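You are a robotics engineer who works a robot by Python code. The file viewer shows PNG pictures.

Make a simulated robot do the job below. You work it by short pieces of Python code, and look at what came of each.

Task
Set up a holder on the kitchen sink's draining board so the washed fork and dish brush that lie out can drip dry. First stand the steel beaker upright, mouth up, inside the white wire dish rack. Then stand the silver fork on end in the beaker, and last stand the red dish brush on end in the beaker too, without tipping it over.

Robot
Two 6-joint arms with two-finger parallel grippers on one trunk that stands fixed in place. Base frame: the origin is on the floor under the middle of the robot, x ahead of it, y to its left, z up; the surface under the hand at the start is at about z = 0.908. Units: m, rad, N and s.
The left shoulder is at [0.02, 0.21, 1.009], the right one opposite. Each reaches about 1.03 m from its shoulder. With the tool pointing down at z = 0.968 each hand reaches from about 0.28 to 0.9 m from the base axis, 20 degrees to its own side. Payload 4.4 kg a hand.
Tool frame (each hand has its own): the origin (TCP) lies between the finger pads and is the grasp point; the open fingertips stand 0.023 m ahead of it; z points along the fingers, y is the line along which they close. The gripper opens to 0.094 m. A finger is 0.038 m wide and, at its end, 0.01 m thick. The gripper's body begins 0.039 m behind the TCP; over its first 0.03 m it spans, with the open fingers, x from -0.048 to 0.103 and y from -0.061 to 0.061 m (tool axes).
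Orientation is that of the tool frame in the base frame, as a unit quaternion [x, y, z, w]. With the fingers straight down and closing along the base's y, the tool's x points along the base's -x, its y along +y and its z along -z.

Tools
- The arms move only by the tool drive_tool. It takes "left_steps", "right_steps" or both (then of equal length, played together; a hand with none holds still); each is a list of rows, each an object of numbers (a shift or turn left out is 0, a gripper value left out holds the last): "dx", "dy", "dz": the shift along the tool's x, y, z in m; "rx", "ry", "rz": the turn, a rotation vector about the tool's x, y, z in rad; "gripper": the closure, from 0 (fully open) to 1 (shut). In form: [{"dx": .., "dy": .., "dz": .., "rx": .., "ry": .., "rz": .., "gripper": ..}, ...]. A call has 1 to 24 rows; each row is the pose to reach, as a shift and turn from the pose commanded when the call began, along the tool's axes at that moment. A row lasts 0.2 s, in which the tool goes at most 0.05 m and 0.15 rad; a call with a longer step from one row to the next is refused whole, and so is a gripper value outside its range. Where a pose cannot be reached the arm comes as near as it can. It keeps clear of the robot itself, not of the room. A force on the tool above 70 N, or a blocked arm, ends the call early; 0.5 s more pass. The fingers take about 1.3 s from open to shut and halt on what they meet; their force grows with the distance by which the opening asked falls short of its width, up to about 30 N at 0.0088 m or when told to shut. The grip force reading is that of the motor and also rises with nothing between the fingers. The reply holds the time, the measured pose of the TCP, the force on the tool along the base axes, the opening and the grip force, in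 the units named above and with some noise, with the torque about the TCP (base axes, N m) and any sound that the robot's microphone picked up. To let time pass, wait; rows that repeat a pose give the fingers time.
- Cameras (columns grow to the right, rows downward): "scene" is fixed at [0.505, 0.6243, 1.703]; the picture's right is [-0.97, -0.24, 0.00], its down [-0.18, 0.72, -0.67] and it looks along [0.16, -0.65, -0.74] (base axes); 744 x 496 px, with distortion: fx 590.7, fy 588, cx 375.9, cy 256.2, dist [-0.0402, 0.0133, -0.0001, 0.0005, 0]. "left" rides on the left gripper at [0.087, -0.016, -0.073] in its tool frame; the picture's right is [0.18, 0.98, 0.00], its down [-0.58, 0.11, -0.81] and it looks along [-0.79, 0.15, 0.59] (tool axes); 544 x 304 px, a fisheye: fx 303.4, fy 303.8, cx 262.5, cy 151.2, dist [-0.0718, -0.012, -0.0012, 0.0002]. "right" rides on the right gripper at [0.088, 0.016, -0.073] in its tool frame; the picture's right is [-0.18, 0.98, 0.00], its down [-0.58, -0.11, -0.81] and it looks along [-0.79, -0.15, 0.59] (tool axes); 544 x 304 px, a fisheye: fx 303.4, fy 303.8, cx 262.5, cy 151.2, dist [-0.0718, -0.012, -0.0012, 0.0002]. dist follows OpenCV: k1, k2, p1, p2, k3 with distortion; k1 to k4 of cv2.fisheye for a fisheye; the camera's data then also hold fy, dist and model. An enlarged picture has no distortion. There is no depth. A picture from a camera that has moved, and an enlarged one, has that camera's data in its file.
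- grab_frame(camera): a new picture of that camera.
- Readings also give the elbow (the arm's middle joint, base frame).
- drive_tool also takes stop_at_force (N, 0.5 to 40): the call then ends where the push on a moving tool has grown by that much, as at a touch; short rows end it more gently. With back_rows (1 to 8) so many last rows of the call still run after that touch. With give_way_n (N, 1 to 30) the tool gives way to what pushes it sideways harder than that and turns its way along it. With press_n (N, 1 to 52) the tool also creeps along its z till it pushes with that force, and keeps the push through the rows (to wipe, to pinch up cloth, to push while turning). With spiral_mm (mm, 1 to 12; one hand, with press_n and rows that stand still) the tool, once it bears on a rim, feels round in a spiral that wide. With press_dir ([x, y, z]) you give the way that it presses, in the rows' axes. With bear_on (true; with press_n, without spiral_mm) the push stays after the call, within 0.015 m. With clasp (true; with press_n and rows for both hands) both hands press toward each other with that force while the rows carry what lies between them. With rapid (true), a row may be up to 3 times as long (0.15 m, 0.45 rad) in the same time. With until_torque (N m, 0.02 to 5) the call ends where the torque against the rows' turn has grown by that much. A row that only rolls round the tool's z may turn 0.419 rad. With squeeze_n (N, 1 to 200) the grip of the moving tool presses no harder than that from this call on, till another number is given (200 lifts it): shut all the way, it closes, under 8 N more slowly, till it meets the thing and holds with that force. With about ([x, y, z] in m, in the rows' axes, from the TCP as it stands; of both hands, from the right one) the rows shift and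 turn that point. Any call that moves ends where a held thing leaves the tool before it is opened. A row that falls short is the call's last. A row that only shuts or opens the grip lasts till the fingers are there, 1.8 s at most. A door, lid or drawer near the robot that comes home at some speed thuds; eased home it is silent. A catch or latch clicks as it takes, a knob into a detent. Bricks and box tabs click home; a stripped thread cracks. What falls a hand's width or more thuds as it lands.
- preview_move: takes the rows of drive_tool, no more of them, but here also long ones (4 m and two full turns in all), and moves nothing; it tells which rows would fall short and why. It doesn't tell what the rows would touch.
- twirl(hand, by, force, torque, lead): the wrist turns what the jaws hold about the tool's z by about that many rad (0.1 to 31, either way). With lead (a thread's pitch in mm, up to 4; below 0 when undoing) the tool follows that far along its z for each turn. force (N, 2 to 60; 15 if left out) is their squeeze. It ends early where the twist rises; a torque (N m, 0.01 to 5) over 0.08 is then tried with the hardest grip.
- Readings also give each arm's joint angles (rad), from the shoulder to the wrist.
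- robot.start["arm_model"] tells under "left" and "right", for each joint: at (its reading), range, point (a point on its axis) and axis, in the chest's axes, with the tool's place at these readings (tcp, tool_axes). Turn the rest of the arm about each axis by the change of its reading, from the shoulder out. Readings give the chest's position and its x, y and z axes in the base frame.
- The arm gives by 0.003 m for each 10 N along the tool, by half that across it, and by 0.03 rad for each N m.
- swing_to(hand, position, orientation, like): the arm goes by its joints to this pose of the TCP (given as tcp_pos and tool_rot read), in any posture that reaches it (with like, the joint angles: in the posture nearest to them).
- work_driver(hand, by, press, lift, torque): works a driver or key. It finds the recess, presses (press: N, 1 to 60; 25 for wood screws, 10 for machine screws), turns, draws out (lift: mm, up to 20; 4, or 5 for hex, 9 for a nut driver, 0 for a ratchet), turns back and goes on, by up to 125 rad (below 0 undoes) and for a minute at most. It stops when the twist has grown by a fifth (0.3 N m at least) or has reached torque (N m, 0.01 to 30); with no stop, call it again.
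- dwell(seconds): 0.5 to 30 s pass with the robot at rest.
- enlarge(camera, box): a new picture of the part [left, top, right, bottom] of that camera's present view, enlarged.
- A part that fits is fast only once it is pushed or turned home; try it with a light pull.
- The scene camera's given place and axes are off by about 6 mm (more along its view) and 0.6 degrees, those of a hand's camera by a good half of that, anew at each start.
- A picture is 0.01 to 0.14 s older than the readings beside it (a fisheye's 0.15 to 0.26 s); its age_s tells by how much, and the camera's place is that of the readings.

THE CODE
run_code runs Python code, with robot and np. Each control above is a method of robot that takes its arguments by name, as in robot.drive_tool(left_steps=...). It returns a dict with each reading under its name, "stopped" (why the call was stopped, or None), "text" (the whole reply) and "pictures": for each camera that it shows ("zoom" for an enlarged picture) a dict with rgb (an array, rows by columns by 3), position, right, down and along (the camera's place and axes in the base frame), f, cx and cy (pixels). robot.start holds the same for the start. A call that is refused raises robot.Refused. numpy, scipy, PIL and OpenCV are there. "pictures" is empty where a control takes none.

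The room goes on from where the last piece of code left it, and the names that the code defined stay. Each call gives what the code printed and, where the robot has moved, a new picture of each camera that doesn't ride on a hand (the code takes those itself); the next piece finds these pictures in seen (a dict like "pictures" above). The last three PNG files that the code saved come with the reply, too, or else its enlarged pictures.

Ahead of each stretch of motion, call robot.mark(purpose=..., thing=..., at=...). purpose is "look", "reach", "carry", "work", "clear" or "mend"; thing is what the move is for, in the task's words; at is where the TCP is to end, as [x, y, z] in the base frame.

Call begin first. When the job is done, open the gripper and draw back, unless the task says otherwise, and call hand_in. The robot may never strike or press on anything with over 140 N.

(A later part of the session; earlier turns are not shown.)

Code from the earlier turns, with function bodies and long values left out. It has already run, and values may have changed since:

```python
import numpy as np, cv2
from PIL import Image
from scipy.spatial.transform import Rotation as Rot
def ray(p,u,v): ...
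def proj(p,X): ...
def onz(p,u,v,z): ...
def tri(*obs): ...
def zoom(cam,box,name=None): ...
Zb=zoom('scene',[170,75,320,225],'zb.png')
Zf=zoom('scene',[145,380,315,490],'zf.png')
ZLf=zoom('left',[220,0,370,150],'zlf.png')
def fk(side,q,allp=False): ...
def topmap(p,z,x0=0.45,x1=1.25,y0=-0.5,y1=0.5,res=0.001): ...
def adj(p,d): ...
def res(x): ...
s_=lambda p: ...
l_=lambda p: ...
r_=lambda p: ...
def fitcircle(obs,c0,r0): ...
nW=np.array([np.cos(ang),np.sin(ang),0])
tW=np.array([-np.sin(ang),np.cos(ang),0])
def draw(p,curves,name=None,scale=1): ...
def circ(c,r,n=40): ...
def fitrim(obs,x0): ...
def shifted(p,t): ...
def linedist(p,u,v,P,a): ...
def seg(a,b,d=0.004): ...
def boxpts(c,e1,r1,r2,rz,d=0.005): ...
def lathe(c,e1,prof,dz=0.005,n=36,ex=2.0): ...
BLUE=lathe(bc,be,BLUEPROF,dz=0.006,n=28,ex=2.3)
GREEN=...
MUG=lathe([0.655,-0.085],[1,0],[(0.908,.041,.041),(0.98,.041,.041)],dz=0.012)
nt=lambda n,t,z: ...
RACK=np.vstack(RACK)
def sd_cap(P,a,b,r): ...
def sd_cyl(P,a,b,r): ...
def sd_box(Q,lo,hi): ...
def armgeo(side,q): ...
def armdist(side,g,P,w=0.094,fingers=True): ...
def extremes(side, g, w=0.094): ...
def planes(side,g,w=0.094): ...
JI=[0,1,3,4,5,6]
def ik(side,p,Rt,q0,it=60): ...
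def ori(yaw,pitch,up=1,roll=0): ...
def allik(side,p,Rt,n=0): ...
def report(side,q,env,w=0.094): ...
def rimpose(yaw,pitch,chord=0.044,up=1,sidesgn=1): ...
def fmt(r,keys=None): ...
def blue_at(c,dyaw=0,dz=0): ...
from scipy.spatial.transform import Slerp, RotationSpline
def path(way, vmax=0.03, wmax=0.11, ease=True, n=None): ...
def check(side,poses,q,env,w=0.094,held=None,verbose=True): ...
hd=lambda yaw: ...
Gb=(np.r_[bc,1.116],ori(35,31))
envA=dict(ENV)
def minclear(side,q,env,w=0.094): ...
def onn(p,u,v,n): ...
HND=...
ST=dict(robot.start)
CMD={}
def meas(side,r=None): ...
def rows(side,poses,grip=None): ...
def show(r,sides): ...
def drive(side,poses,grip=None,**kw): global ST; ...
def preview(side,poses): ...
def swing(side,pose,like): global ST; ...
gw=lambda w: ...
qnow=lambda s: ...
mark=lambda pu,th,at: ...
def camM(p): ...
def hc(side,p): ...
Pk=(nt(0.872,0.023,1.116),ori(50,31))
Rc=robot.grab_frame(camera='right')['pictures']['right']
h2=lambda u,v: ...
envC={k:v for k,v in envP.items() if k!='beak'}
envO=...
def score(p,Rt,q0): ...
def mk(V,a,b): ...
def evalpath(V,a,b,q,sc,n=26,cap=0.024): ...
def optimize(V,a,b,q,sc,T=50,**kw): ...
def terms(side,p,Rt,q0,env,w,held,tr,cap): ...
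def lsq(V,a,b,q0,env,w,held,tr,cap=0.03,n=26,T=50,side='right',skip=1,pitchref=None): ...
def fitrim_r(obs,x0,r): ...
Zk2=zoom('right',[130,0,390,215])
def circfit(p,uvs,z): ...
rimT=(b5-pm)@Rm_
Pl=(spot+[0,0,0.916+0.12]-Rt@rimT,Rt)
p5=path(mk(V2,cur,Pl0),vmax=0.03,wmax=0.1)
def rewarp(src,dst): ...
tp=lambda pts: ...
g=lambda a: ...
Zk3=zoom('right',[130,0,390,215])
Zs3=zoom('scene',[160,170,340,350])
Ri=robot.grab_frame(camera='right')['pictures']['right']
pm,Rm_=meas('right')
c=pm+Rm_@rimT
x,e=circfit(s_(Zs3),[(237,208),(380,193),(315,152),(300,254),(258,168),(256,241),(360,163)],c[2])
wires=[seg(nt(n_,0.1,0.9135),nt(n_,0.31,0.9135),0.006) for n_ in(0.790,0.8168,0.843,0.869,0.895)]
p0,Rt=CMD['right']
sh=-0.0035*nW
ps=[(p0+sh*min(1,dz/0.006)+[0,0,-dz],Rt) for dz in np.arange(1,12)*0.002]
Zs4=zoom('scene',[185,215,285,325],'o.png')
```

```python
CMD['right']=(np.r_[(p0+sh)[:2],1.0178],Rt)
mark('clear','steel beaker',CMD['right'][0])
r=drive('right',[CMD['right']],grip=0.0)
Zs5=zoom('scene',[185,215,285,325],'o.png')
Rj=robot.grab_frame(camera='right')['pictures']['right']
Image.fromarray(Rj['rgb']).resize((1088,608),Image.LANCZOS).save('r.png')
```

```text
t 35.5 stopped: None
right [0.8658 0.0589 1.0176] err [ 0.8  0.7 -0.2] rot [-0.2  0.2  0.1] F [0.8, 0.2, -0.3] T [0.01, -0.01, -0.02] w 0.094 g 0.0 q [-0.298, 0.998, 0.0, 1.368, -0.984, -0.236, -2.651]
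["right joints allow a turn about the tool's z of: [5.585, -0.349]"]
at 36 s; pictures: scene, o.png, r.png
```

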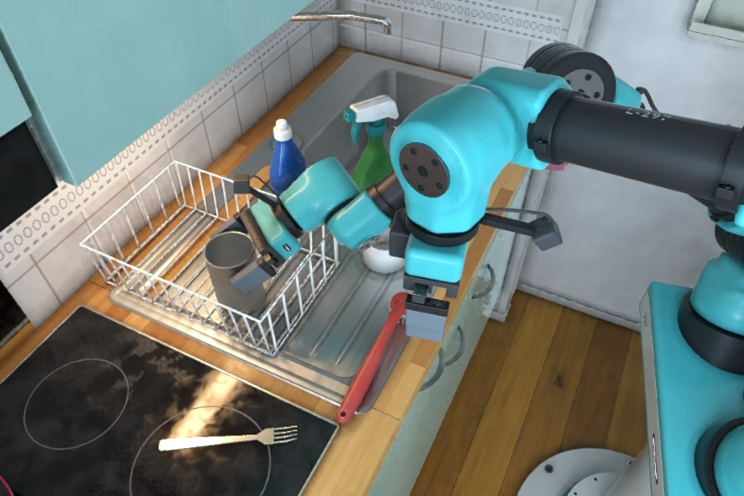

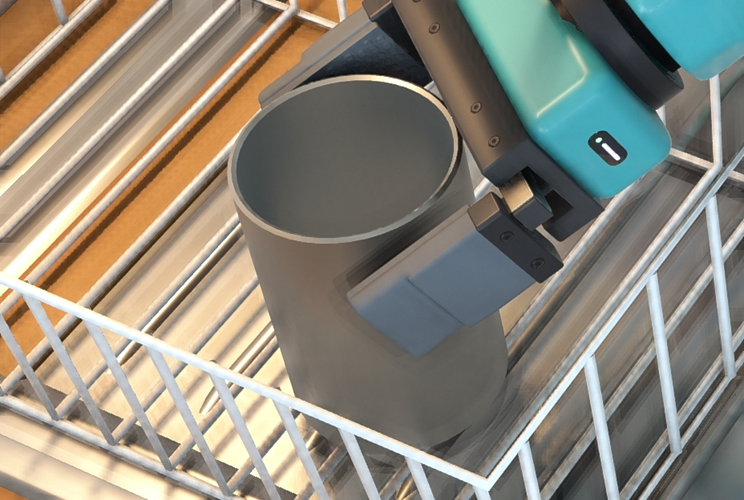

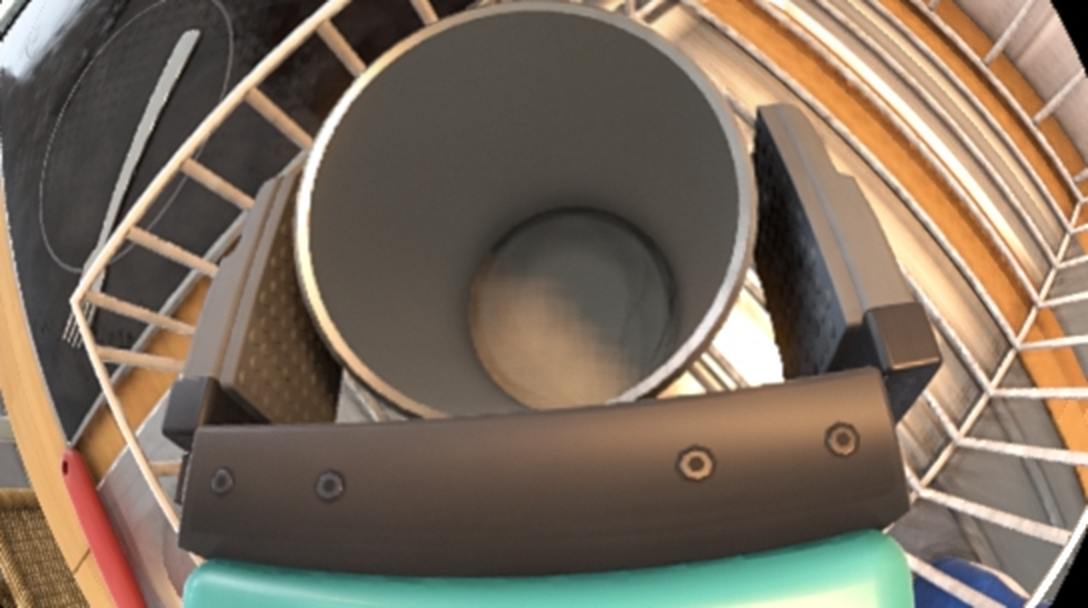

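```python
x,e=circfit(s_(Zs5),[(228,170),(462,150),(355,75),(330,243),(265,100),(258,222),(430,93),(420,214)],1.036);print(x,e,x[:2]@nW[:2],x[:2]@tW[:2])
KC=x[:2].copy()
BEAK=lathe(KC,[1,0],[(0.916,.0385,.0385),(1.036,.04,.04)],dz=0.01,n=32)
Zs6=zoom('scene',[250,105,320,165],'z1.png')
envR=dict(envC);envR['beak']=BEAK
cur=CMD['right']
Pk2=(np.r_[Pk[0][:2]+[-0.001,-0.001],1.115],Pk[1])
a=(cur[0]-0.012*hd(41)+[0,0,0.03],ori(42,25));b=(Pk2[0]-0.015*hd(50)+[0,0,0.035],Pk[1])
envO2=dict(envO);envO2['beak']=BEAK[BEAK[:,2]>1.02]
V3=np.array([[0.825,0.05,1.115,45,28],[0.79,0.018,1.18,41,35],[0.80,-0.03,1.187,46,39],[0.83,-0.10,1.19,48,35]],float);V3[:,3:]/=500
qa,e=ik('right',*a,qnow('right'),100)
V3=lsq(V3,a,b,qa,envO2,0.07,None,None,n=18,T=60)
p7=path([cur]+mk(V3,a,b)+[Pk2],vmax=0.03,wmax=0.1);print(len(p7))
q=check('right',p7,qnow('right'),envR,w=0.094)
```

```text
[0.8746 0.0639 0.0401] 0.0018873842267588675 0.8434673101400388 0.2399672197700121
5.278025850644056
[[ 0.8321  0.0561  1.1194 45.1532 27.3024]
 [ 0.7793  0.0232  1.1866 41.9249 35.4727]
 [ 0.8034 -0.0424  1.1872 41.4546 38.3514]
 [ 0.8682 -0.1214  1.1711 47.0647 33.1901]]
18
0 [0.863 0.056 1.025] e0.0 dq0.01 [-0.3   0.99  1.38 -0.99 -0.24 -2.64] green:35(motor) rack:20(body) mug:55(brk) beak:6(fing)
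1 [0.857 0.05  1.045] e0.0 dq0.09 [-0.29  0.95  1.4  -1.08 -0.24 -2.56] green:27(motor) rack:31(fing) beak:6(fing)
2 [0.848 0.052 1.073] e0.0 dq0.18 [-0.29  0.91  1.42 -1.26 -0.24 -2.39] green:28(motor) rack:47(fing) beak:10(fing)
3 [0.839 0.055 1.102] e0.0 dq0.27 [-0.28  0.87  1.42 -1.53 -0.25 -2.14] green:35(motor) beak:38(fing)
4 [0.827 0.055 1.128] e0.0 dq0.26 [-0.28  0.83  1.43 -1.79 -0.25 -1.89] green:40(motor)
5 [0.81  0.05  1.152] e0.0 dq0.29 [-0.27  0.78  1.44 -2.08 -0.25 -1.59] green:36(motor)
6 [0.792 0.04  1.173] e0.0 dq0.34 [-0.25  0.73  1.42 -2.42 -0.29 -1.25] green:29(brk) cab:46
7 [0.78  0.019 1.187] e0.0 dq0.26 [-0.23  0.69  1.39 -2.68 -0.37 -0.99] green:34(brk) cab:33
8 [ 0.788 -0.009  1.187] e0.0 dq0.07 [-0.2   0.69  1.35 -2.74 -0.43 -0.96] green:27(brk) cab:28
9 [ 0.8   -0.036  1.187] e0.0 dq0.06 [-0.16  0.69  1.3  -2.75 -0.49 -0.97] green:27(brk) cab:28
10 [ 0.817 -0.06   1.186] e0.0 dq0.06 [-0.12  0.72  1.25 -2.72 -0.53 -1.03] green:24(brk) blue:50(fing) cab:29
11 [ 0.839 -0.08   1.183] e0.0 dq0.09 [-0.09  0.76  1.17 -2.65 -0.59 -1.12] green:24(box) blue:40(fing) hnd:54(motor) cab:20
12 [ 0.859 -0.101  1.177] e0.0 dq0.10 [-0.05  0.8   1.09 -2.57 -0.64 -1.22] green:26(brk) blue:37(fing) cab:23
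13 [ 0.867 -0.127  1.17 ] e0.0 dq0.12 [-0.01  0.82  1.08 -2.48 -0.69 -1.34] green:27(body) blue:37(box) cab:36
14 [ 0.856 -0.153  1.161] e0.0 dq0.14 [ 0.03  0.78  1.16 -2.38 -0.7  -1.48] green:28(fing) blue:38(fing) cab:47
15 [ 0.849 -0.166  1.141] e0.0 dq0.12 [ 0.05  0.77  1.24 -2.3  -0.68 -1.6 ] green:22(fing) blue:30(fing)
16 [ 0.855 -0.159  1.121] e0.0 dq0.04 [ 0.05  0.8   1.24 -2.27 -0.66 -1.64] green:28(fing) blue:29(fing)
17 [ 0.858 -0.155  1.115] e0.0 dq0.01 [ 0.05  0.81  1.24 -2.26 -0.65 -1.65] green:32(fing) blue:23(body)
WORST green:22(fing) rack:20(body) mug:55(brk) blue:23(body) hnd:54(motor) beak:6(fing) cab:20
at 36 s; pictures: z1.png
```

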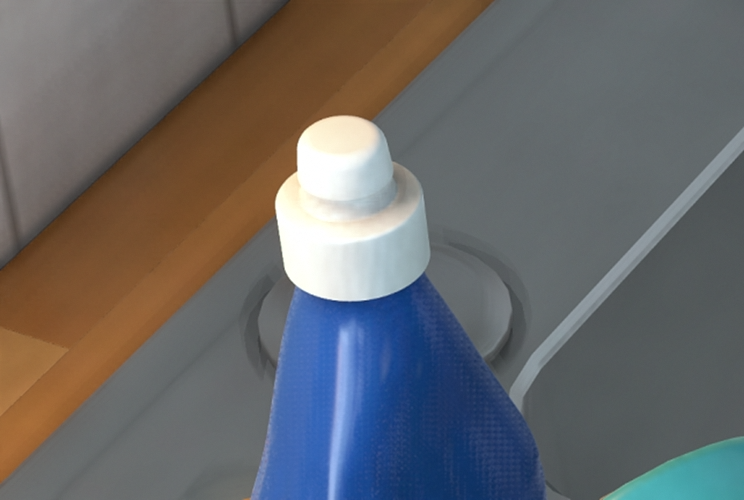

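```python
Pk2=(np.r_[Pk[0][:2],1.1148],Pk[1])
p7=path([cur]+mk(V3,a,b)+[Pk2],vmax=0.028,wmax=0.1)
g7=[0.0]*5+[gw(0.066)]*(len(p7)-5)
preview('right',p7)
mark('reach','blue washing-up bottle, to put it back',Pk2[0])
r=drive('right',p7,grip=g7,squeeze_n=200)
Rk=robot.grab_frame(camera='right')['pictures']['right']
Image.fromarray(np.vstack([Rc['rgb'],Rk['rgb']])).save('r.png')
```

```text
every row is in reach
t 39.8 stopped: None
right [ 0.8564 -0.1536  1.1162] err [-2.1  0.7  1.4] rot [-0.3 -0.  -0.2] F [-1.2, 0.1, -0.1] T [-0.03, 0.02, -0.03] w 0.0662 g 0.2 q [0.045, 0.808, 0.0, 1.243, -2.267, -0.646, -1.639]
["right joints allow a turn about the tool's z of: [4.538, -1.222]"]
at 40 s; pictures: scene, r.png
```

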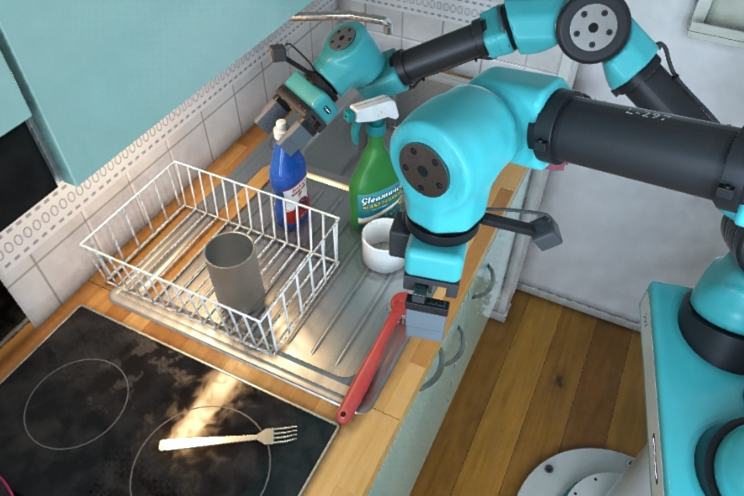

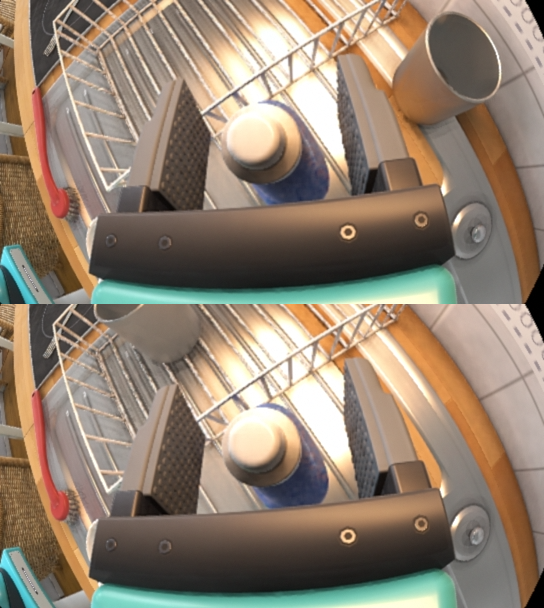

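```python
Pk3=(Pk2[0]+0.0035*hd(140),Pk2[1])
r=drive('right',[Pk3,Pk3],grip=[gw(0.066),1.0])
if 0.027<r['right_width']<0.034:
    Gb2=(Gb[0]+0.0035*hd(125),Gb[1])
    mark('carry','blue washing-up bottle, back to its place',Gb2[0])
    p8=path([Pk3,(Pk3[0]+[.004,-.007,.02],ori(49,31)),(Gb2[0]+[-.005,.007,.021],ori(36,31)),(Gb2[0]+[0,0,.007],Gb2[1])],vmax=0.02)
    r=drive('right',p8)
Z1=zoom('scene',[220,60,380,220],'z1.png')
```

```text
t 40.9 stopped: None
right [ 0.855  -0.154   1.1156] err [-0.9 -1.9  0.8] rot [-0.2 -0.1 -0.1] F [1.6, 0.1, 0.2] T [0.0, 0.03, 0.02] w 0.0302 g 29.7 q [0.044, 0.801, 0.0, 1.257, -2.257, -0.637, -1.649]
["right joints allow a turn about the tool's z of: [4.538, -1.222]"]
t 43.0 stopped: None
right [ 0.9163 -0.2449  1.1242] err [-1.7  0.2  1.2] rot [-0.2 -0.1  0.1] F [0.4, 0.1, -4.6] T [0.0, -0.01, -0.01] w 0.0302 g 30.4 q [0.127, 0.899, 0.0, 0.963, -2.435, -0.606, -1.344]
["right joints allow a turn about the tool's z of: [4.363, -1.571]"]
at 43 s; pictures: scene, z1.png
```

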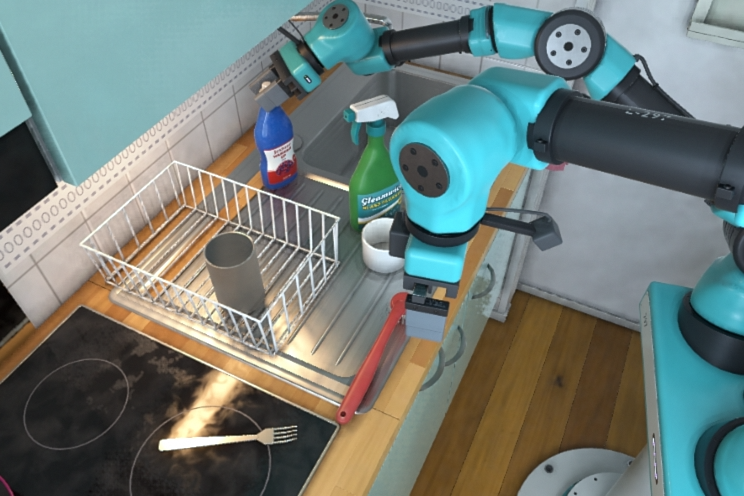

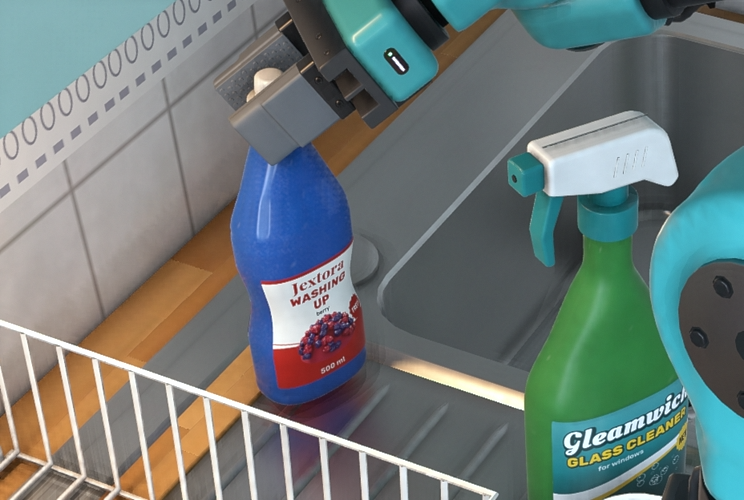

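```python
p0,Rt=CMD['right']
r=drive('right',[(p0+[0,0,-dz],Rt) for dz in np.arange(1,8)*0.002],stop_at_force=4)
if r['stopped'] and r['right_tcp_pos'][2]<1.12:
    CMD['right']=(np.r_[p0[:2],r['right_tcp_pos'][2]],Rt)
    mark('clear','blue washing-up bottle',Gb2[0])
    pp=(CMD['right'][0]+[0,0,-0.0007],Rt)
    r=drive('right',[pp,pp],grip=[gw(0.045),gw(0.062)])
Z1=zoom('scene',[170,75,320,225]);Image.fromarray(np.hstack([Zb['rgb'][:,350:],Z1['rgb'][:,350:]])).save('o.png')
```

```text
t 44.8 stopped: stopped in row 6 (right hand): the force on the tool changed by as much as was asked; the commanded pose now lies on the row's line, as far along as the tool got
right [ 0.9168 -0.2455  1.1159] err [-1.2 -0.4  6.9] rot [-0.2  0.   0.1] F [-0.3, -0.2, -2.9] T [0.02, 0.03, -0.01] w 0.0302 g 30.2 q [0.129, 0.902, 0.0, 0.976, -2.419, -0.595, -1.367]
["right joints allow a turn about the tool's z of: [4.363, -1.571]", "stopped in row 6 (right hand): the force on the tool changed by as much as was asked; the commanded pose now lies on the row's line, as far along as the tool got"]
t 45.7 stopped: None
right [ 0.9167 -0.2456  1.1154] err [-1.3 -0.5  0.2] rot [-0.3 -0.1 -0.1] F [0.2, -0.5, -0.3] T [-0.01, 0.02, 0.0] w 0.0622 g 0.0 q [0.129, 0.902, 0.0, 0.977, -2.417, -0.595, -1.368]
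["right joints allow a turn about the tool's z of: [4.363, -1.571]"]
at 46 s; pictures: scene, o.png
```

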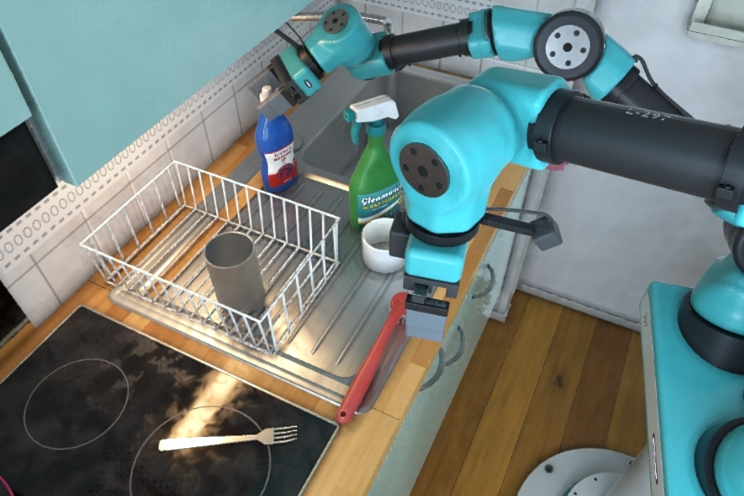

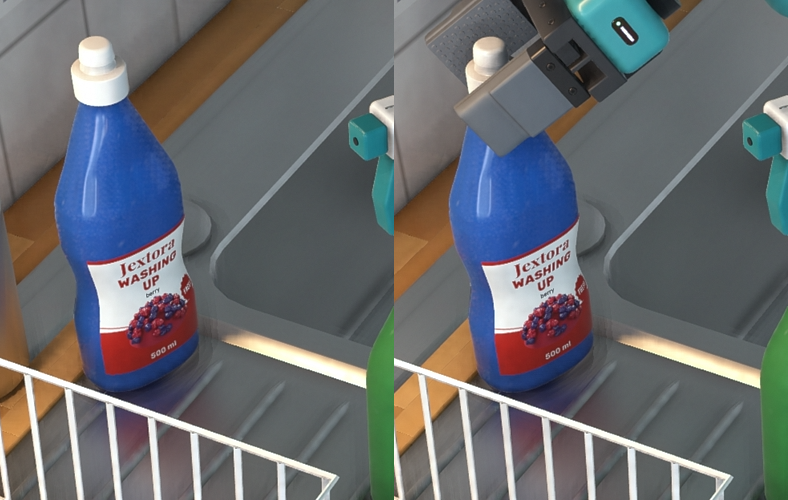

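```python
ZA=zoom('left',[100,35,190,190]);ZB=zoom('left',[335,70,425,215])
pm,Rm_=meas('left');print(pm,{k:v for k,v in ZA.items() if k!='rgb'},(ZA['position']-pm)@Rm_)
def fingeredges(pm,Rm_,w):
    tp=lambda pts:np.array(pts)@Rm_.T+pm;wd=w/2
    return [tp(seg([-.019,s*wd,.023],[.019,s*wd,.023],.002)) for s in(-1,1)]+[tp(seg([x,s*wd,.023],[x,s*wd,-.03],.002)) for s in(-1,1) for x in(-.019,.019)]+[tp(seg([.019,s*wd,.023],[.019,s*(wd+.01),.023],.002)) for s in(-1,1)]
E=fingeredges(pm,Rm_,0.094)
Image.fromarray(np.hstack([draw(hc('left',ZA),E),draw(hc('left',ZB),E)])).save('o1.png')
Image.fromarray(np.hstack([draw(ZA,E),draw(ZB,E)])).save('o2.png')
```

```text
[0.5361 0.2156 1.2275] {'position': array([0.4487, 0.1983, 1.3003]), 'right': array([-0.1844,  0.9828, -0.0003]), 'down': array([0.5816, 0.1093, 0.8061]), 'along': array([ 0.7923,  0.1485, -0.5918]), 'f': 878.0, 'cx': 670.5, 'cy': 414.8, 'age_s': 0.188} [ 0.0873 -0.0173 -0.073 ]
at 46 s; pictures: o1.png, o2.png
```

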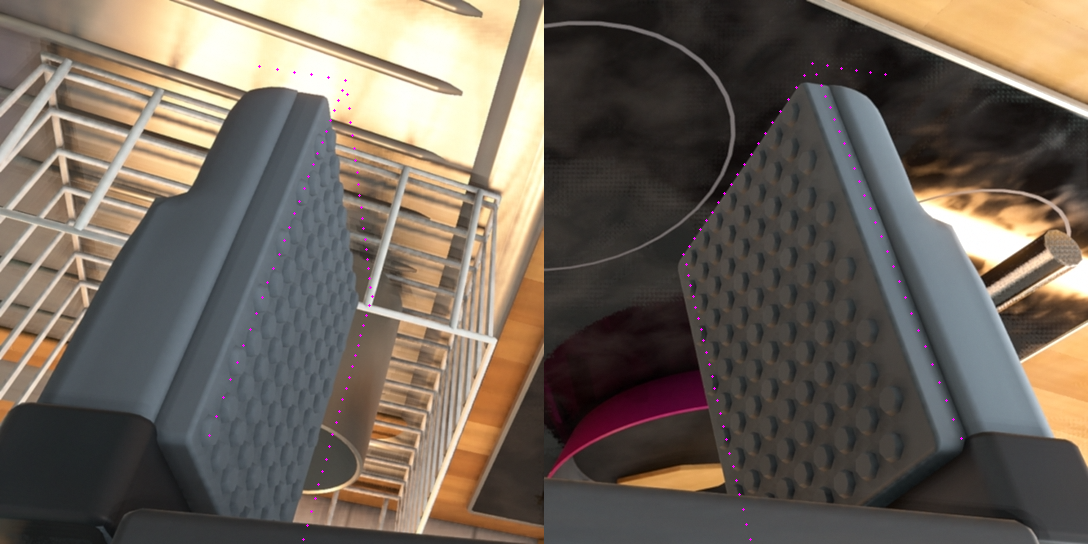

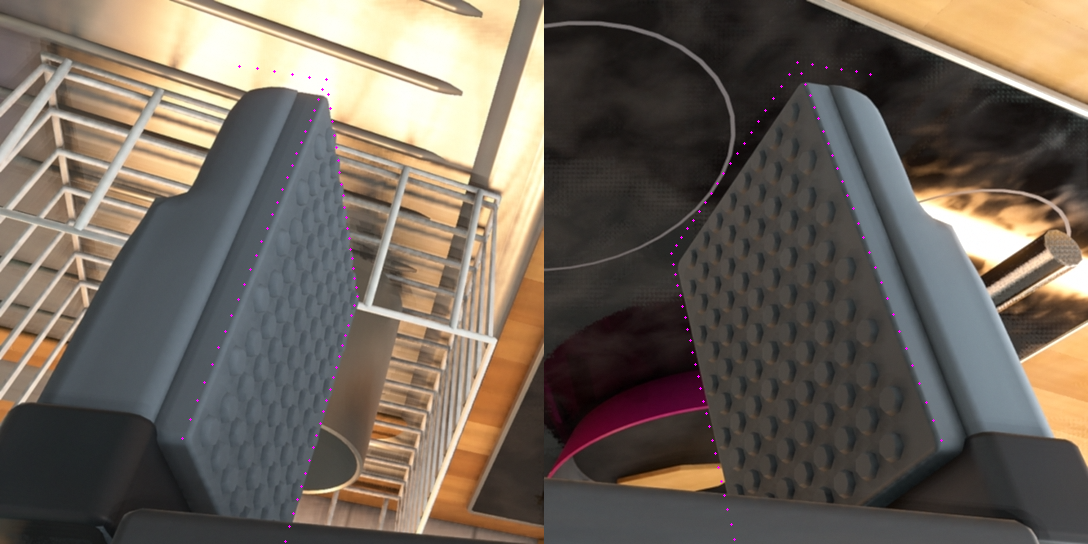

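```python
envL={'green':GREEN[::2],'rack':RACK,'mug':MUG,'beak':BEAK,'hnd':HND,'blue':BLUE[::2]}
fh=np.array([0.8837,0.3428,0.916]);fu=np.array([0.7525,0.2969,0.916])-fh;fu/=np.linalg.norm(fu)   # handle end -> tines
fyaw=np.degrees(np.arctan2(-fu[1],-fu[0]));SG=0.16
Gf=(fh+SG*fu+[0,0,0.0205],ori(fyaw,90,-1));print(fyaw,Gf)
def forkpts(s0=SG,zt=0.0205):
    P=[]
    for s in np.arange(0,0.196,0.005):
        hw=np.interp(s,[0,.139,.15,.195],[.0095,.004,.012,.010]);P+=[[s-s0,y,zt] for y in(-hw,0,hw)]
    return np.array(P)
heldF=forkpts()
def leanpose(heading,ldir,lean,bottom,endT):
    # utensil axis = tool x ; endT: its lower end in the tool frame
    R0_=ori(heading,0);a=np.cross([0,0,1],hd(ldir));Rt=Rot.from_rotvec(a*np.radians(lean)).as_matrix()@R0_
    return np.array(bottom)-Rt@np.array(endT),Rt
endF=[-SG,0,0.0205]
qL=qnow('left');qf,e=ik('left',*Gf,qL,200);print(qf,e,fmt(report('left',qf,envL,0.05)))
for h in(-25,-30,-35,-45):
    for zb,lean,off in((1.056,0,0.005),(0.921,11,0.013)):
        P=leanpose(h,-15,lean,np.r_[KC,zb]+off*hd(-15),endF)
        q,e=ik('left',*P,np.array([-0.1,0.9,0,1.3,1.6,0.5,1.2]),200);print(h,zb,P[0],round(e*1000,1),q[JI].round(2),fmt(report('left',q,envL,0.04)))
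```

```text
19.282264902628665 (array([0.7327, 0.29  , 0.9365]), array([[-0.9439, -0.3302,  0.    ],
       [-0.3302,  0.9439,  0.    ],
       [-0.    ,  0.    , -1.    ]]))
[-0.0349  0.8238  0.      1.3779 -0.4208  0.9951  0.6128] 1.666798429476111e-07 top:2
-25 1.056 [0.8609 0.0713 1.216 ] 0.0 [-0.13  0.75  1.16  2.16  0.34  0.59] cab:40
-25 0.921 [0.8984 0.0612 1.0819] 0.0 [-0.12  0.93  1.05  1.89  0.24  0.86] rack:44(motor) beak:6(box)
-30 1.056 [0.8617 0.0729 1.216 ] 0.0 [-0.14  0.76  1.11  1.86  0.37  0.89] cab:38
-30 0.921 [0.8992 0.0628 1.0818] 0.0 [-0.12  0.94  1.01  1.6   0.3   1.15] rack:40(motor) beak:6(box)
-35 1.056 [0.8626 0.0744 1.216 ] 0.0 [-0.14  0.77  1.06  1.66  0.44  1.09] cab:36
-35 0.921 [0.9002 0.0643 1.0817] 0.0 [-0.12  0.95  0.97  1.44  0.39  1.31] rack:40(motor) beak:5(box)
-45 1.056 [0.8649 0.0771 1.216 ] 0.0 [-0.12  0.81  0.96  1.43  0.62  1.32] cab:32
-45 0.921 [0.9025 0.0671 1.0814] 0.0 [-0.1   0.99  0.87  1.27  0.59  1.49] rack:32(box) beak:5(box)
at 46 s; pictures: none, as the robot has not moved
```

```python
SG=0.163;Gf=(fh+SG*fu+[0,0,0.0205],ori(fyaw,90,-1));Gf0=(Gf[0]+[0,0,0.04],Gf[1])
pL=path([CMD['left'],(Gf0[0]+[-0.025,-0.01,0.07],ori(fyaw-3,90,-1)),Gf0],vmax=0.036)
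cur=CMD['right']
pR=path([cur,(cur[0]-0.06*cur[1][:,2]+[0,0,-0.008],cur[1]),(np.array([0.70,-0.35,1.135]),ori(31,31))],n=len(pL))
print(len(pL));check('left',pL,qnow('left'),envL,0.05,verbose=False);check('right',pR,qnow('right'),envA,0.062,verbose=False)
def drive2(pL,pR,gL=None,gR=None,**kw):
    global ST
    r=robot.drive_tool(left_steps=rows('left',pL,gL),right_steps=rows('right',pR,gR),**kw);ST=r;CMD['left']=pL[-1];CMD['right']=pR[-1];show(r,['left','right'])
    if r['stopped']:
        for s in('left','right'):CMD[s]=meas(s,r)
    return r
mark('reach','silver fork',Gf[0])
r=drive2(pL,pR,gw(0.048),[gw(0.062)]*3+[0.0]*(len(pL)-3))
La=robot.grab_frame(camera='left')['pictures']['left']
Image.fromarray(La['rgb']).resize((1088,608),Image.LANCZOS).save('l.png')
Zf2=zoom('left',[200,0,340,150],'z1.png')
```

```text
12
WORST top:42
WORST blue:12(fing)
t 48.5 stopped: None
left [0.7314 0.2865 0.9757] err [ 1.6 -2.5 -0.8] rot [0.1 0.4 0.2] F [-0.1, -0.6, 0.5] T [0.02, -0.02, 0.02] w 0.0474 g 0.1 q [-0.059, 0.785, 0.0, 1.349, -0.401, 1.07, 0.604]
right [ 0.6991 -0.3506  1.1352] err [-0.9 -0.6  0.2] rot [-0.2 -0.1 -0. ] F [0.0, 0.1, -0.6] T [0.03, 0.01, -0.02] w 0.0939 g 0.0 q [0.262, 0.365, 0.0, 1.874, -1.796, -0.443, -2.105]
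["left joints allow a turn about the tool's z of: [3.491, -2.269]", "right joints allow a turn about the tool's z of: [5.061, -0.873]"]
at 48 s; pictures: scene, l.png, z1.png
```

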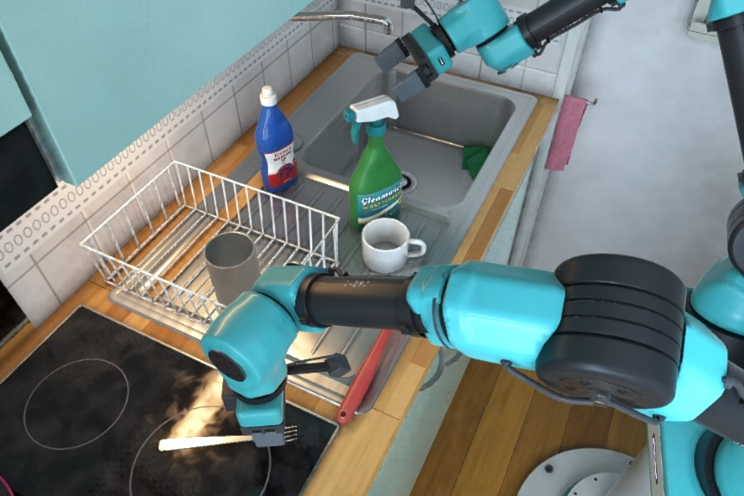

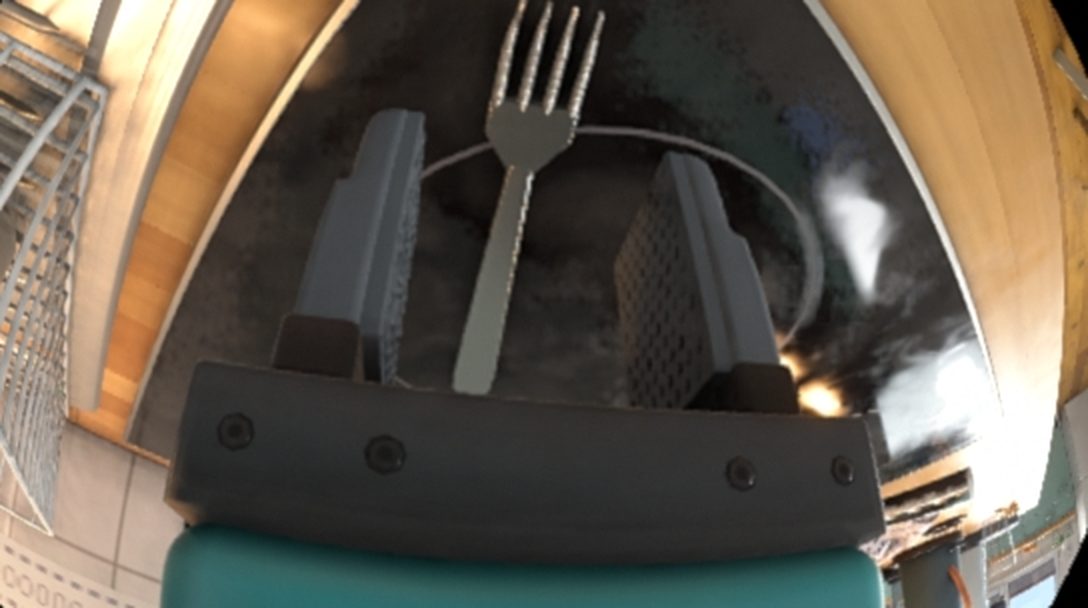

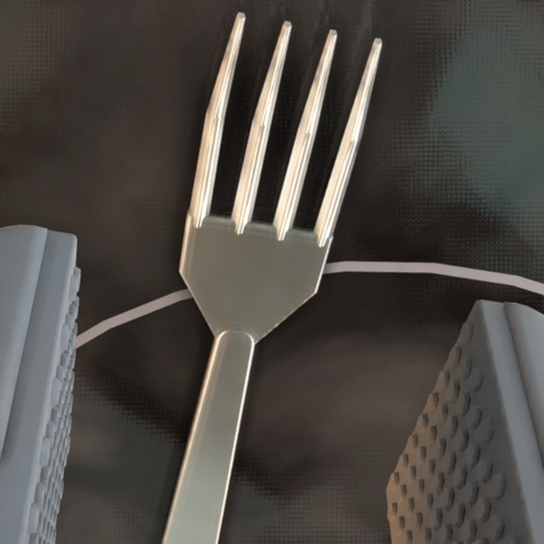

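```python
pm,Rm_=meas('left')
print('tri neck',tri((Zf2,236,333),(s_(Zf),496,256),(l_(ZLf),232,319)))
print('tri tine1',tri((Zf2,241,15),(s_(Zf),664,209),(l_(ZLf),203,235)))
print('tri corner',tri((Zf2,180,273),(s_(Zf),528,219)),tri((Zf2,316,293),(s_(Zf),530,288)))
for nm,p,u,v,z in[('neck',Zf2,236,333,.917),('cL1',Zf2,180,273,.9165),('cR1',Zf2,316,293,.9165),('cL2',Zf2,188,213,.9165),('cR2',Zf2,332,238,.9165),('t1',Zf2,241,15,.921),('t4',Zf2,377,41,.921),('hend',La,*h2(472,393),.917)]:
    X=onz(p,u,v,z);print(nm,X,'tool',(X-pm)@Rm_)
```

```text
tri neck (array([0.7523, 0.2971, 0.9184]), [0.0005, 0.0004, 0.0005])
tri tine1 (array([0.7036, 0.2699, 0.9218]), [0.0007, 0.0003, 0.0005])
tri corner (array([0.7463, 0.2828, 0.9186]), [0.0001, 0.0001]) (array([0.7377, 0.3048, 0.9187]), [0.0006, 0.0006])
neck [0.754 0.298 0.917] tool [-0.0255  0.0032  0.0586]
cL1 [0.7477 0.2835 0.9165] tool [-0.0147 -0.0084  0.0591]
cR1 [0.7397 0.3058 0.9165] tool [-0.0146  0.0153  0.0592]
cL2 [0.7367 0.2794 0.9165] tool [-0.003  -0.0087  0.0592]
cR2 [0.7291 0.3019 0.9165] tool [-0.0033  0.0151  0.0592]
t1 [0.7045 0.2706 0.921 ] tool [ 0.0304 -0.0062  0.0549]
t4 [0.6984 0.2878 0.921 ] tool [0.0304 0.0121 0.0549]
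hend [0.8834 0.3452 0.917 ] tool [-0.1633  0.0046  0.0578]
at 48 s; pictures: none, as the robot has not moved
```

```python
Rt=ori(19.6,90,-1);tgt=np.array([0.7298,0.2905])
p0=CMD['left'][0]
zs=[0.972,0.967,0.962,0.957,0.952,0.948,0.945,0.9425,0.9405,0.939,0.9375,0.936,0.9345,0.933,0.9315]
ps=[(np.r_[p0[:2]+(tgt-p0[:2])*min(1,(i+1)/4),z],Rt) for i,z in enumerate(zs)]
r=drive('left',ps,grip=gw(0.04),stop_at_force=3)
Zf3=zoom('left',[180,60,350,220],'z1.png')
```

```text
t 51.5 stopped: stopped in row 13 (left hand): the force on the tool changed by as much as was asked; the commanded pose now lies on the row's line, as far along as the tool got
left [0.73   0.2887 0.9378] err [ 0.2 -1.8  6.3] rot [ 0.1  0.2 -0.1] F [-0.7, -1.1, 0.9] T [-0.03, -0.04, 0.01] w 0.0397 g 0.1 q [-0.037, 0.819, 0.0, 1.386, -0.419, 0.998, 0.616]
["left joints allow a turn about the tool's z of: [3.491, -2.269]", "stopped in row 13 (left hand): the force on the tool changed by as much as was asked; the commanded pose now lies on the row's line, as far along as the tool got"]
at 52 s; pictures: scene, z1.png
```

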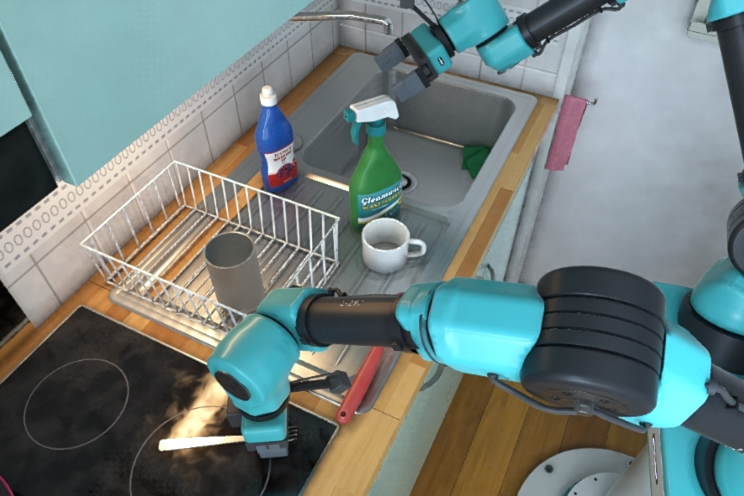

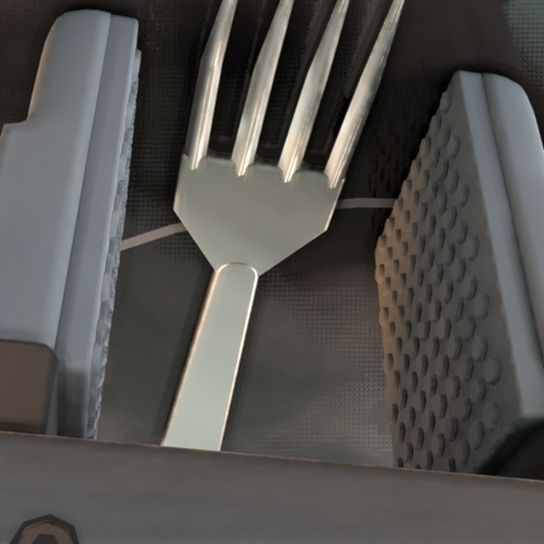

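```python
CMD['left']=(np.r_[tgt,0.9375],Rt);Gf=CMD['left']
r=drive('left',[Gf],grip=1.0,squeeze_n=20)
Zf4=zoom('left',[180,60,350,220])
if r['left_width']>0.015:
    mark('carry','silver fork',[0.899,0.063,1.085])
    r=drive('left',[(Gf[0]+[0,0,dz],Rt) for dz in(0.003,0.008,0.016,0.022)])
Zf5=zoom('left',[180,60,350,220]);Zs7=zoom('scene',[145,370,315,490],'z1.png')
Image.fromarray(np.hstack([Zf4['rgb'],Zf5['rgb']])).save('o.png')
```

```text
t 52.7 stopped: None
left [0.73   0.2886 0.9378] err [ 0.2 -1.9  0.3] rot [-0.1  0.3 -0.1] F [-0.1, 0.7, -0.4] T [-0.03, -0.01, -0.03] w 0.0234 g 17.3 q [-0.037, 0.817, 0.0, 1.386, -0.419, 0.998, 0.616]
["left joints allow a turn about the tool's z of: [3.491, -2.269]"]
t 53.9 stopped: None
left [0.7305 0.2902 0.9607] err [ 0.7 -0.3  1.2] rot [ 0.1  0.4 -0.1] F [-1.3, -0.2, -0.4] T [-0.01, -0.01, -0.01] w 0.0234 g 17.4 q [-0.047, 0.796, 0.0, 1.368, -0.408, 1.038, 0.607]
["left joints allow a turn about the tool's z of: [3.491, -2.269]"]
at 54 s; pictures: scene, z1.png, o.png
```

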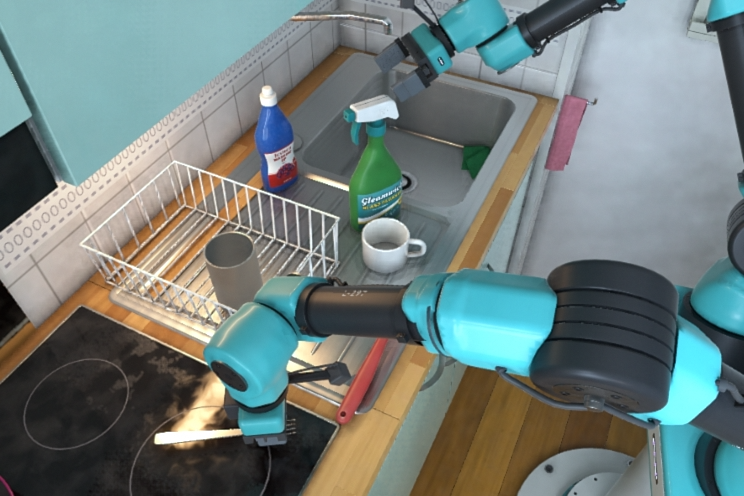

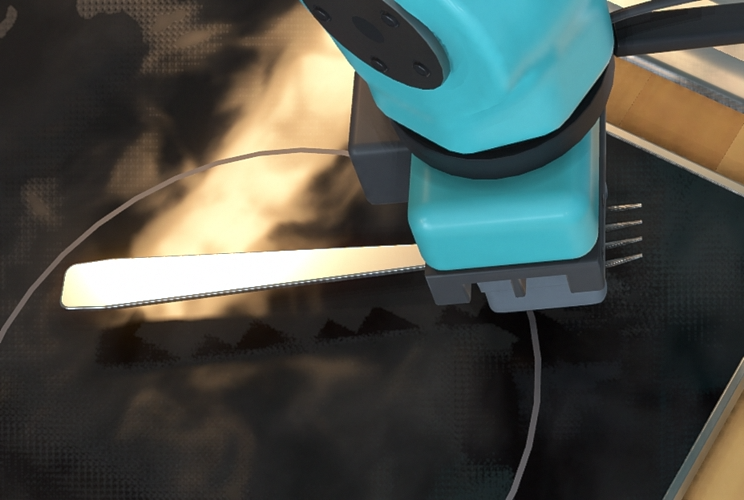

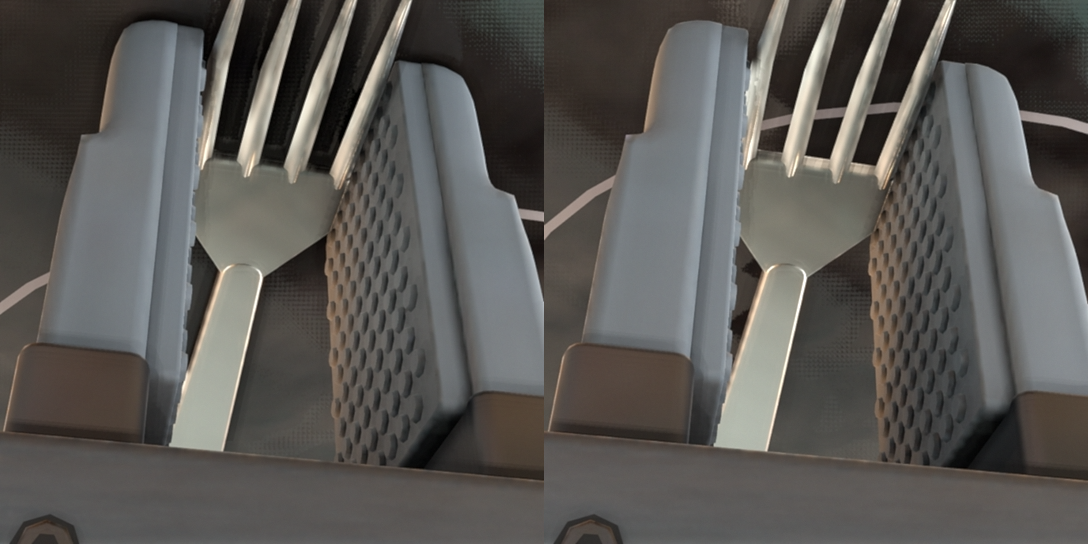

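```python
pm,Rm_=meas('left')
def onplane(p,u,v,P,n):
    o,d=ray(p,u,v);return o+d*((P-o)@n)/(d@n)
X=onplane(s_(Zs7),62,287,pm,Rm_[:,1]);print('handle end tool',(X-pm)@Rm_)
X=onplane(s_(Zs7),642,231,pm,Rm_[:,1]);print('tines tool',(X-pm)@Rm_)
SG=0.1635;heldF=forkpts(SG,0.0205);endF=[-SG,0,0.0215]
HF=-32;AF=-15
Top=leanpose(HF,AF,0,np.r_[KC,1.062]+0.004*hd(AF),endF)
Fin=leanpose(HF,AF,11,np.r_[KC,0.9205]+0.012*hd(AF),endF)
cur=CMD['left']
sl=Slerp([0,1],Rot.from_matrix([cur[1],Top[1]]));print(np.degrees((Rot.from_matrix(Top[1])*Rot.from_matrix(cur[1]).inv()).magnitude()))
w=[cur,(cur[0]+[0.005,-0.01,0.09],sl(0.12).as_matrix()),(np.array([0.775,0.21,1.17]),sl(0.5).as_matrix()),(np.array([0.835,0.115,1.225]),sl(0.88).as_matrix()),Top]
p9=path(w,vmax=0.035,wmax=0.125);print(len(p9))
q=check('left',p9,qnow('left'),envL,w=0.024,held=heldF)
```

```text
handle end tool [-0.162  -0.      0.0211]
tines tool [0.0324 0.     0.0185]
144.15203998578767
23
0 [0.73  0.29  0.968] e0.0 dq0.02 [-0.05  0.79  1.36 -0.38  1.05  0.61] top:33
1 [0.731 0.288 0.993] e0.0 dq0.07 [-0.05  0.77  1.3  -0.31  1.11  0.61] top:57
2 [0.733 0.284 1.027] e0.0 dq0.10 [-0.06  0.75  1.23 -0.21  1.18  0.62] 
3 [0.735 0.279 1.055] e0.0 dq0.10 [-0.05  0.74  1.16 -0.11  1.25  0.65] 
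4 [0.739 0.273 1.076] e0.0 dq0.09 [-0.05  0.74  1.1  -0.02  1.29  0.7 ] 
5 [0.743 0.265 1.095] e0.0 dq0.09 [-0.05  0.74  1.04  0.07  1.32  0.76] 
6 [0.748 0.257 1.112] e0.0 dq0.09 [-0.05  0.74  1.    0.16  1.34  0.82] 
7 [0.753 0.247 1.127] e0.0 dq0.08 [-0.04  0.73  0.97  0.24  1.34  0.89] 
8 [0.759 0.237 1.141] e0.0 dq0.08 [-0.04  0.73  0.95  0.32  1.32  0.95] 
9 [0.765 0.227 1.153] e0.0 dq0.08 [-0.04  0.73  0.94  0.4   1.29  1.02] 
10 [0.771 0.217 1.164] e0.0 dq0.08 [-0.04  0.72  0.94  0.48  1.24  1.08] 
11 [0.777 0.206 1.173] e0.0 dq0.08 [-0.04  0.71  0.95  0.56  1.18  1.13] 
12 [0.784 0.196 1.183] e0.0 dq0.08 [-0.05  0.7   0.97  0.63  1.12  1.18] 
13 [0.791 0.185 1.193] e0.0 dq0.08 [-0.05  0.69  0.98  0.71  1.04  1.23] 
14 [0.798 0.173 1.202] e0.0 dq0.08 [-0.06  0.69  1.    0.79  0.96  1.26] 
15 [0.805 0.161 1.21 ] e0.0 dq0.08 [-0.07  0.68  1.02  0.87  0.88  1.29] 
16 [0.813 0.149 1.217] e0.0 dq0.09 [-0.08  0.68  1.04  0.96  0.79  1.31] cab:56 H-rack:56
17 [0.822 0.136 1.222] e0.0 dq0.10 [-0.1   0.68  1.06  1.06  0.7   1.31] cab:48 H-rack:45
18 [0.83  0.122 1.224] e0.0 dq0.12 [-0.11  0.69  1.07  1.17  0.61  1.3 ] cab:42 H-rack:45 H-beak:52
19 [0.839 0.108 1.225] e0.0 dq0.15 [-0.12  0.7   1.08  1.32  0.52  1.25] cab:37 H-rack:51 H-beak:30
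20 [0.85  0.092 1.225] e0.0 dq0.18 [-0.14  0.73  1.09  1.5   0.45  1.16] cab:32 H-beak:27
21 [0.858 0.079 1.225] e0.0 dq0.17 [-0.14  0.75  1.08  1.67  0.4   1.06] cab:30 H-beak:35
22 [0.86  0.074 1.226] e0.0 dq0.07 [-0.15  0.75  1.08  1.74  0.38  1.02] cab:30 H-beak:39
WORST cab:30 top:33 H-rack:45 H-beak:27
at 54 s; pictures: none, as the robot has not moved
```

```python
preview('left',p9)
mark('carry','silver fork',Fin[0])
r=drive('left',p9)
Lb=robot.grab_frame(camera='left')['pictures']['left']
pm,Rm_=meas('left');cs=[heldF[::2]@Rm_.T+pm,circ(np.r_[KC,1.036],0.04,60)]
Image.fromarray(draw(Lb,cs,scale=2)).save('l.png')
Zs8=zoom('scene',[130,110,330,320]);Image.fromarray(draw(s_(Zs8),cs)).save('z1.png')
```

```text
every row is in reach
t 59.1 stopped: None
left [0.8603 0.0744 1.226 ] err [0.1 0.1 0.5] rot [ 0.1 -0.  -0.4] F [0.1, 0.2, 0.0] T [-0.02, 0.03, 0.01] w 0.0234 g 17.7 q [-0.148, 0.75, 0.0, 1.08, 1.724, 0.384, 1.03]
["left joints allow a turn about the tool's z of: [4.014, -1.92]"]
at 59 s; pictures: scene, l.png, z1.png
```

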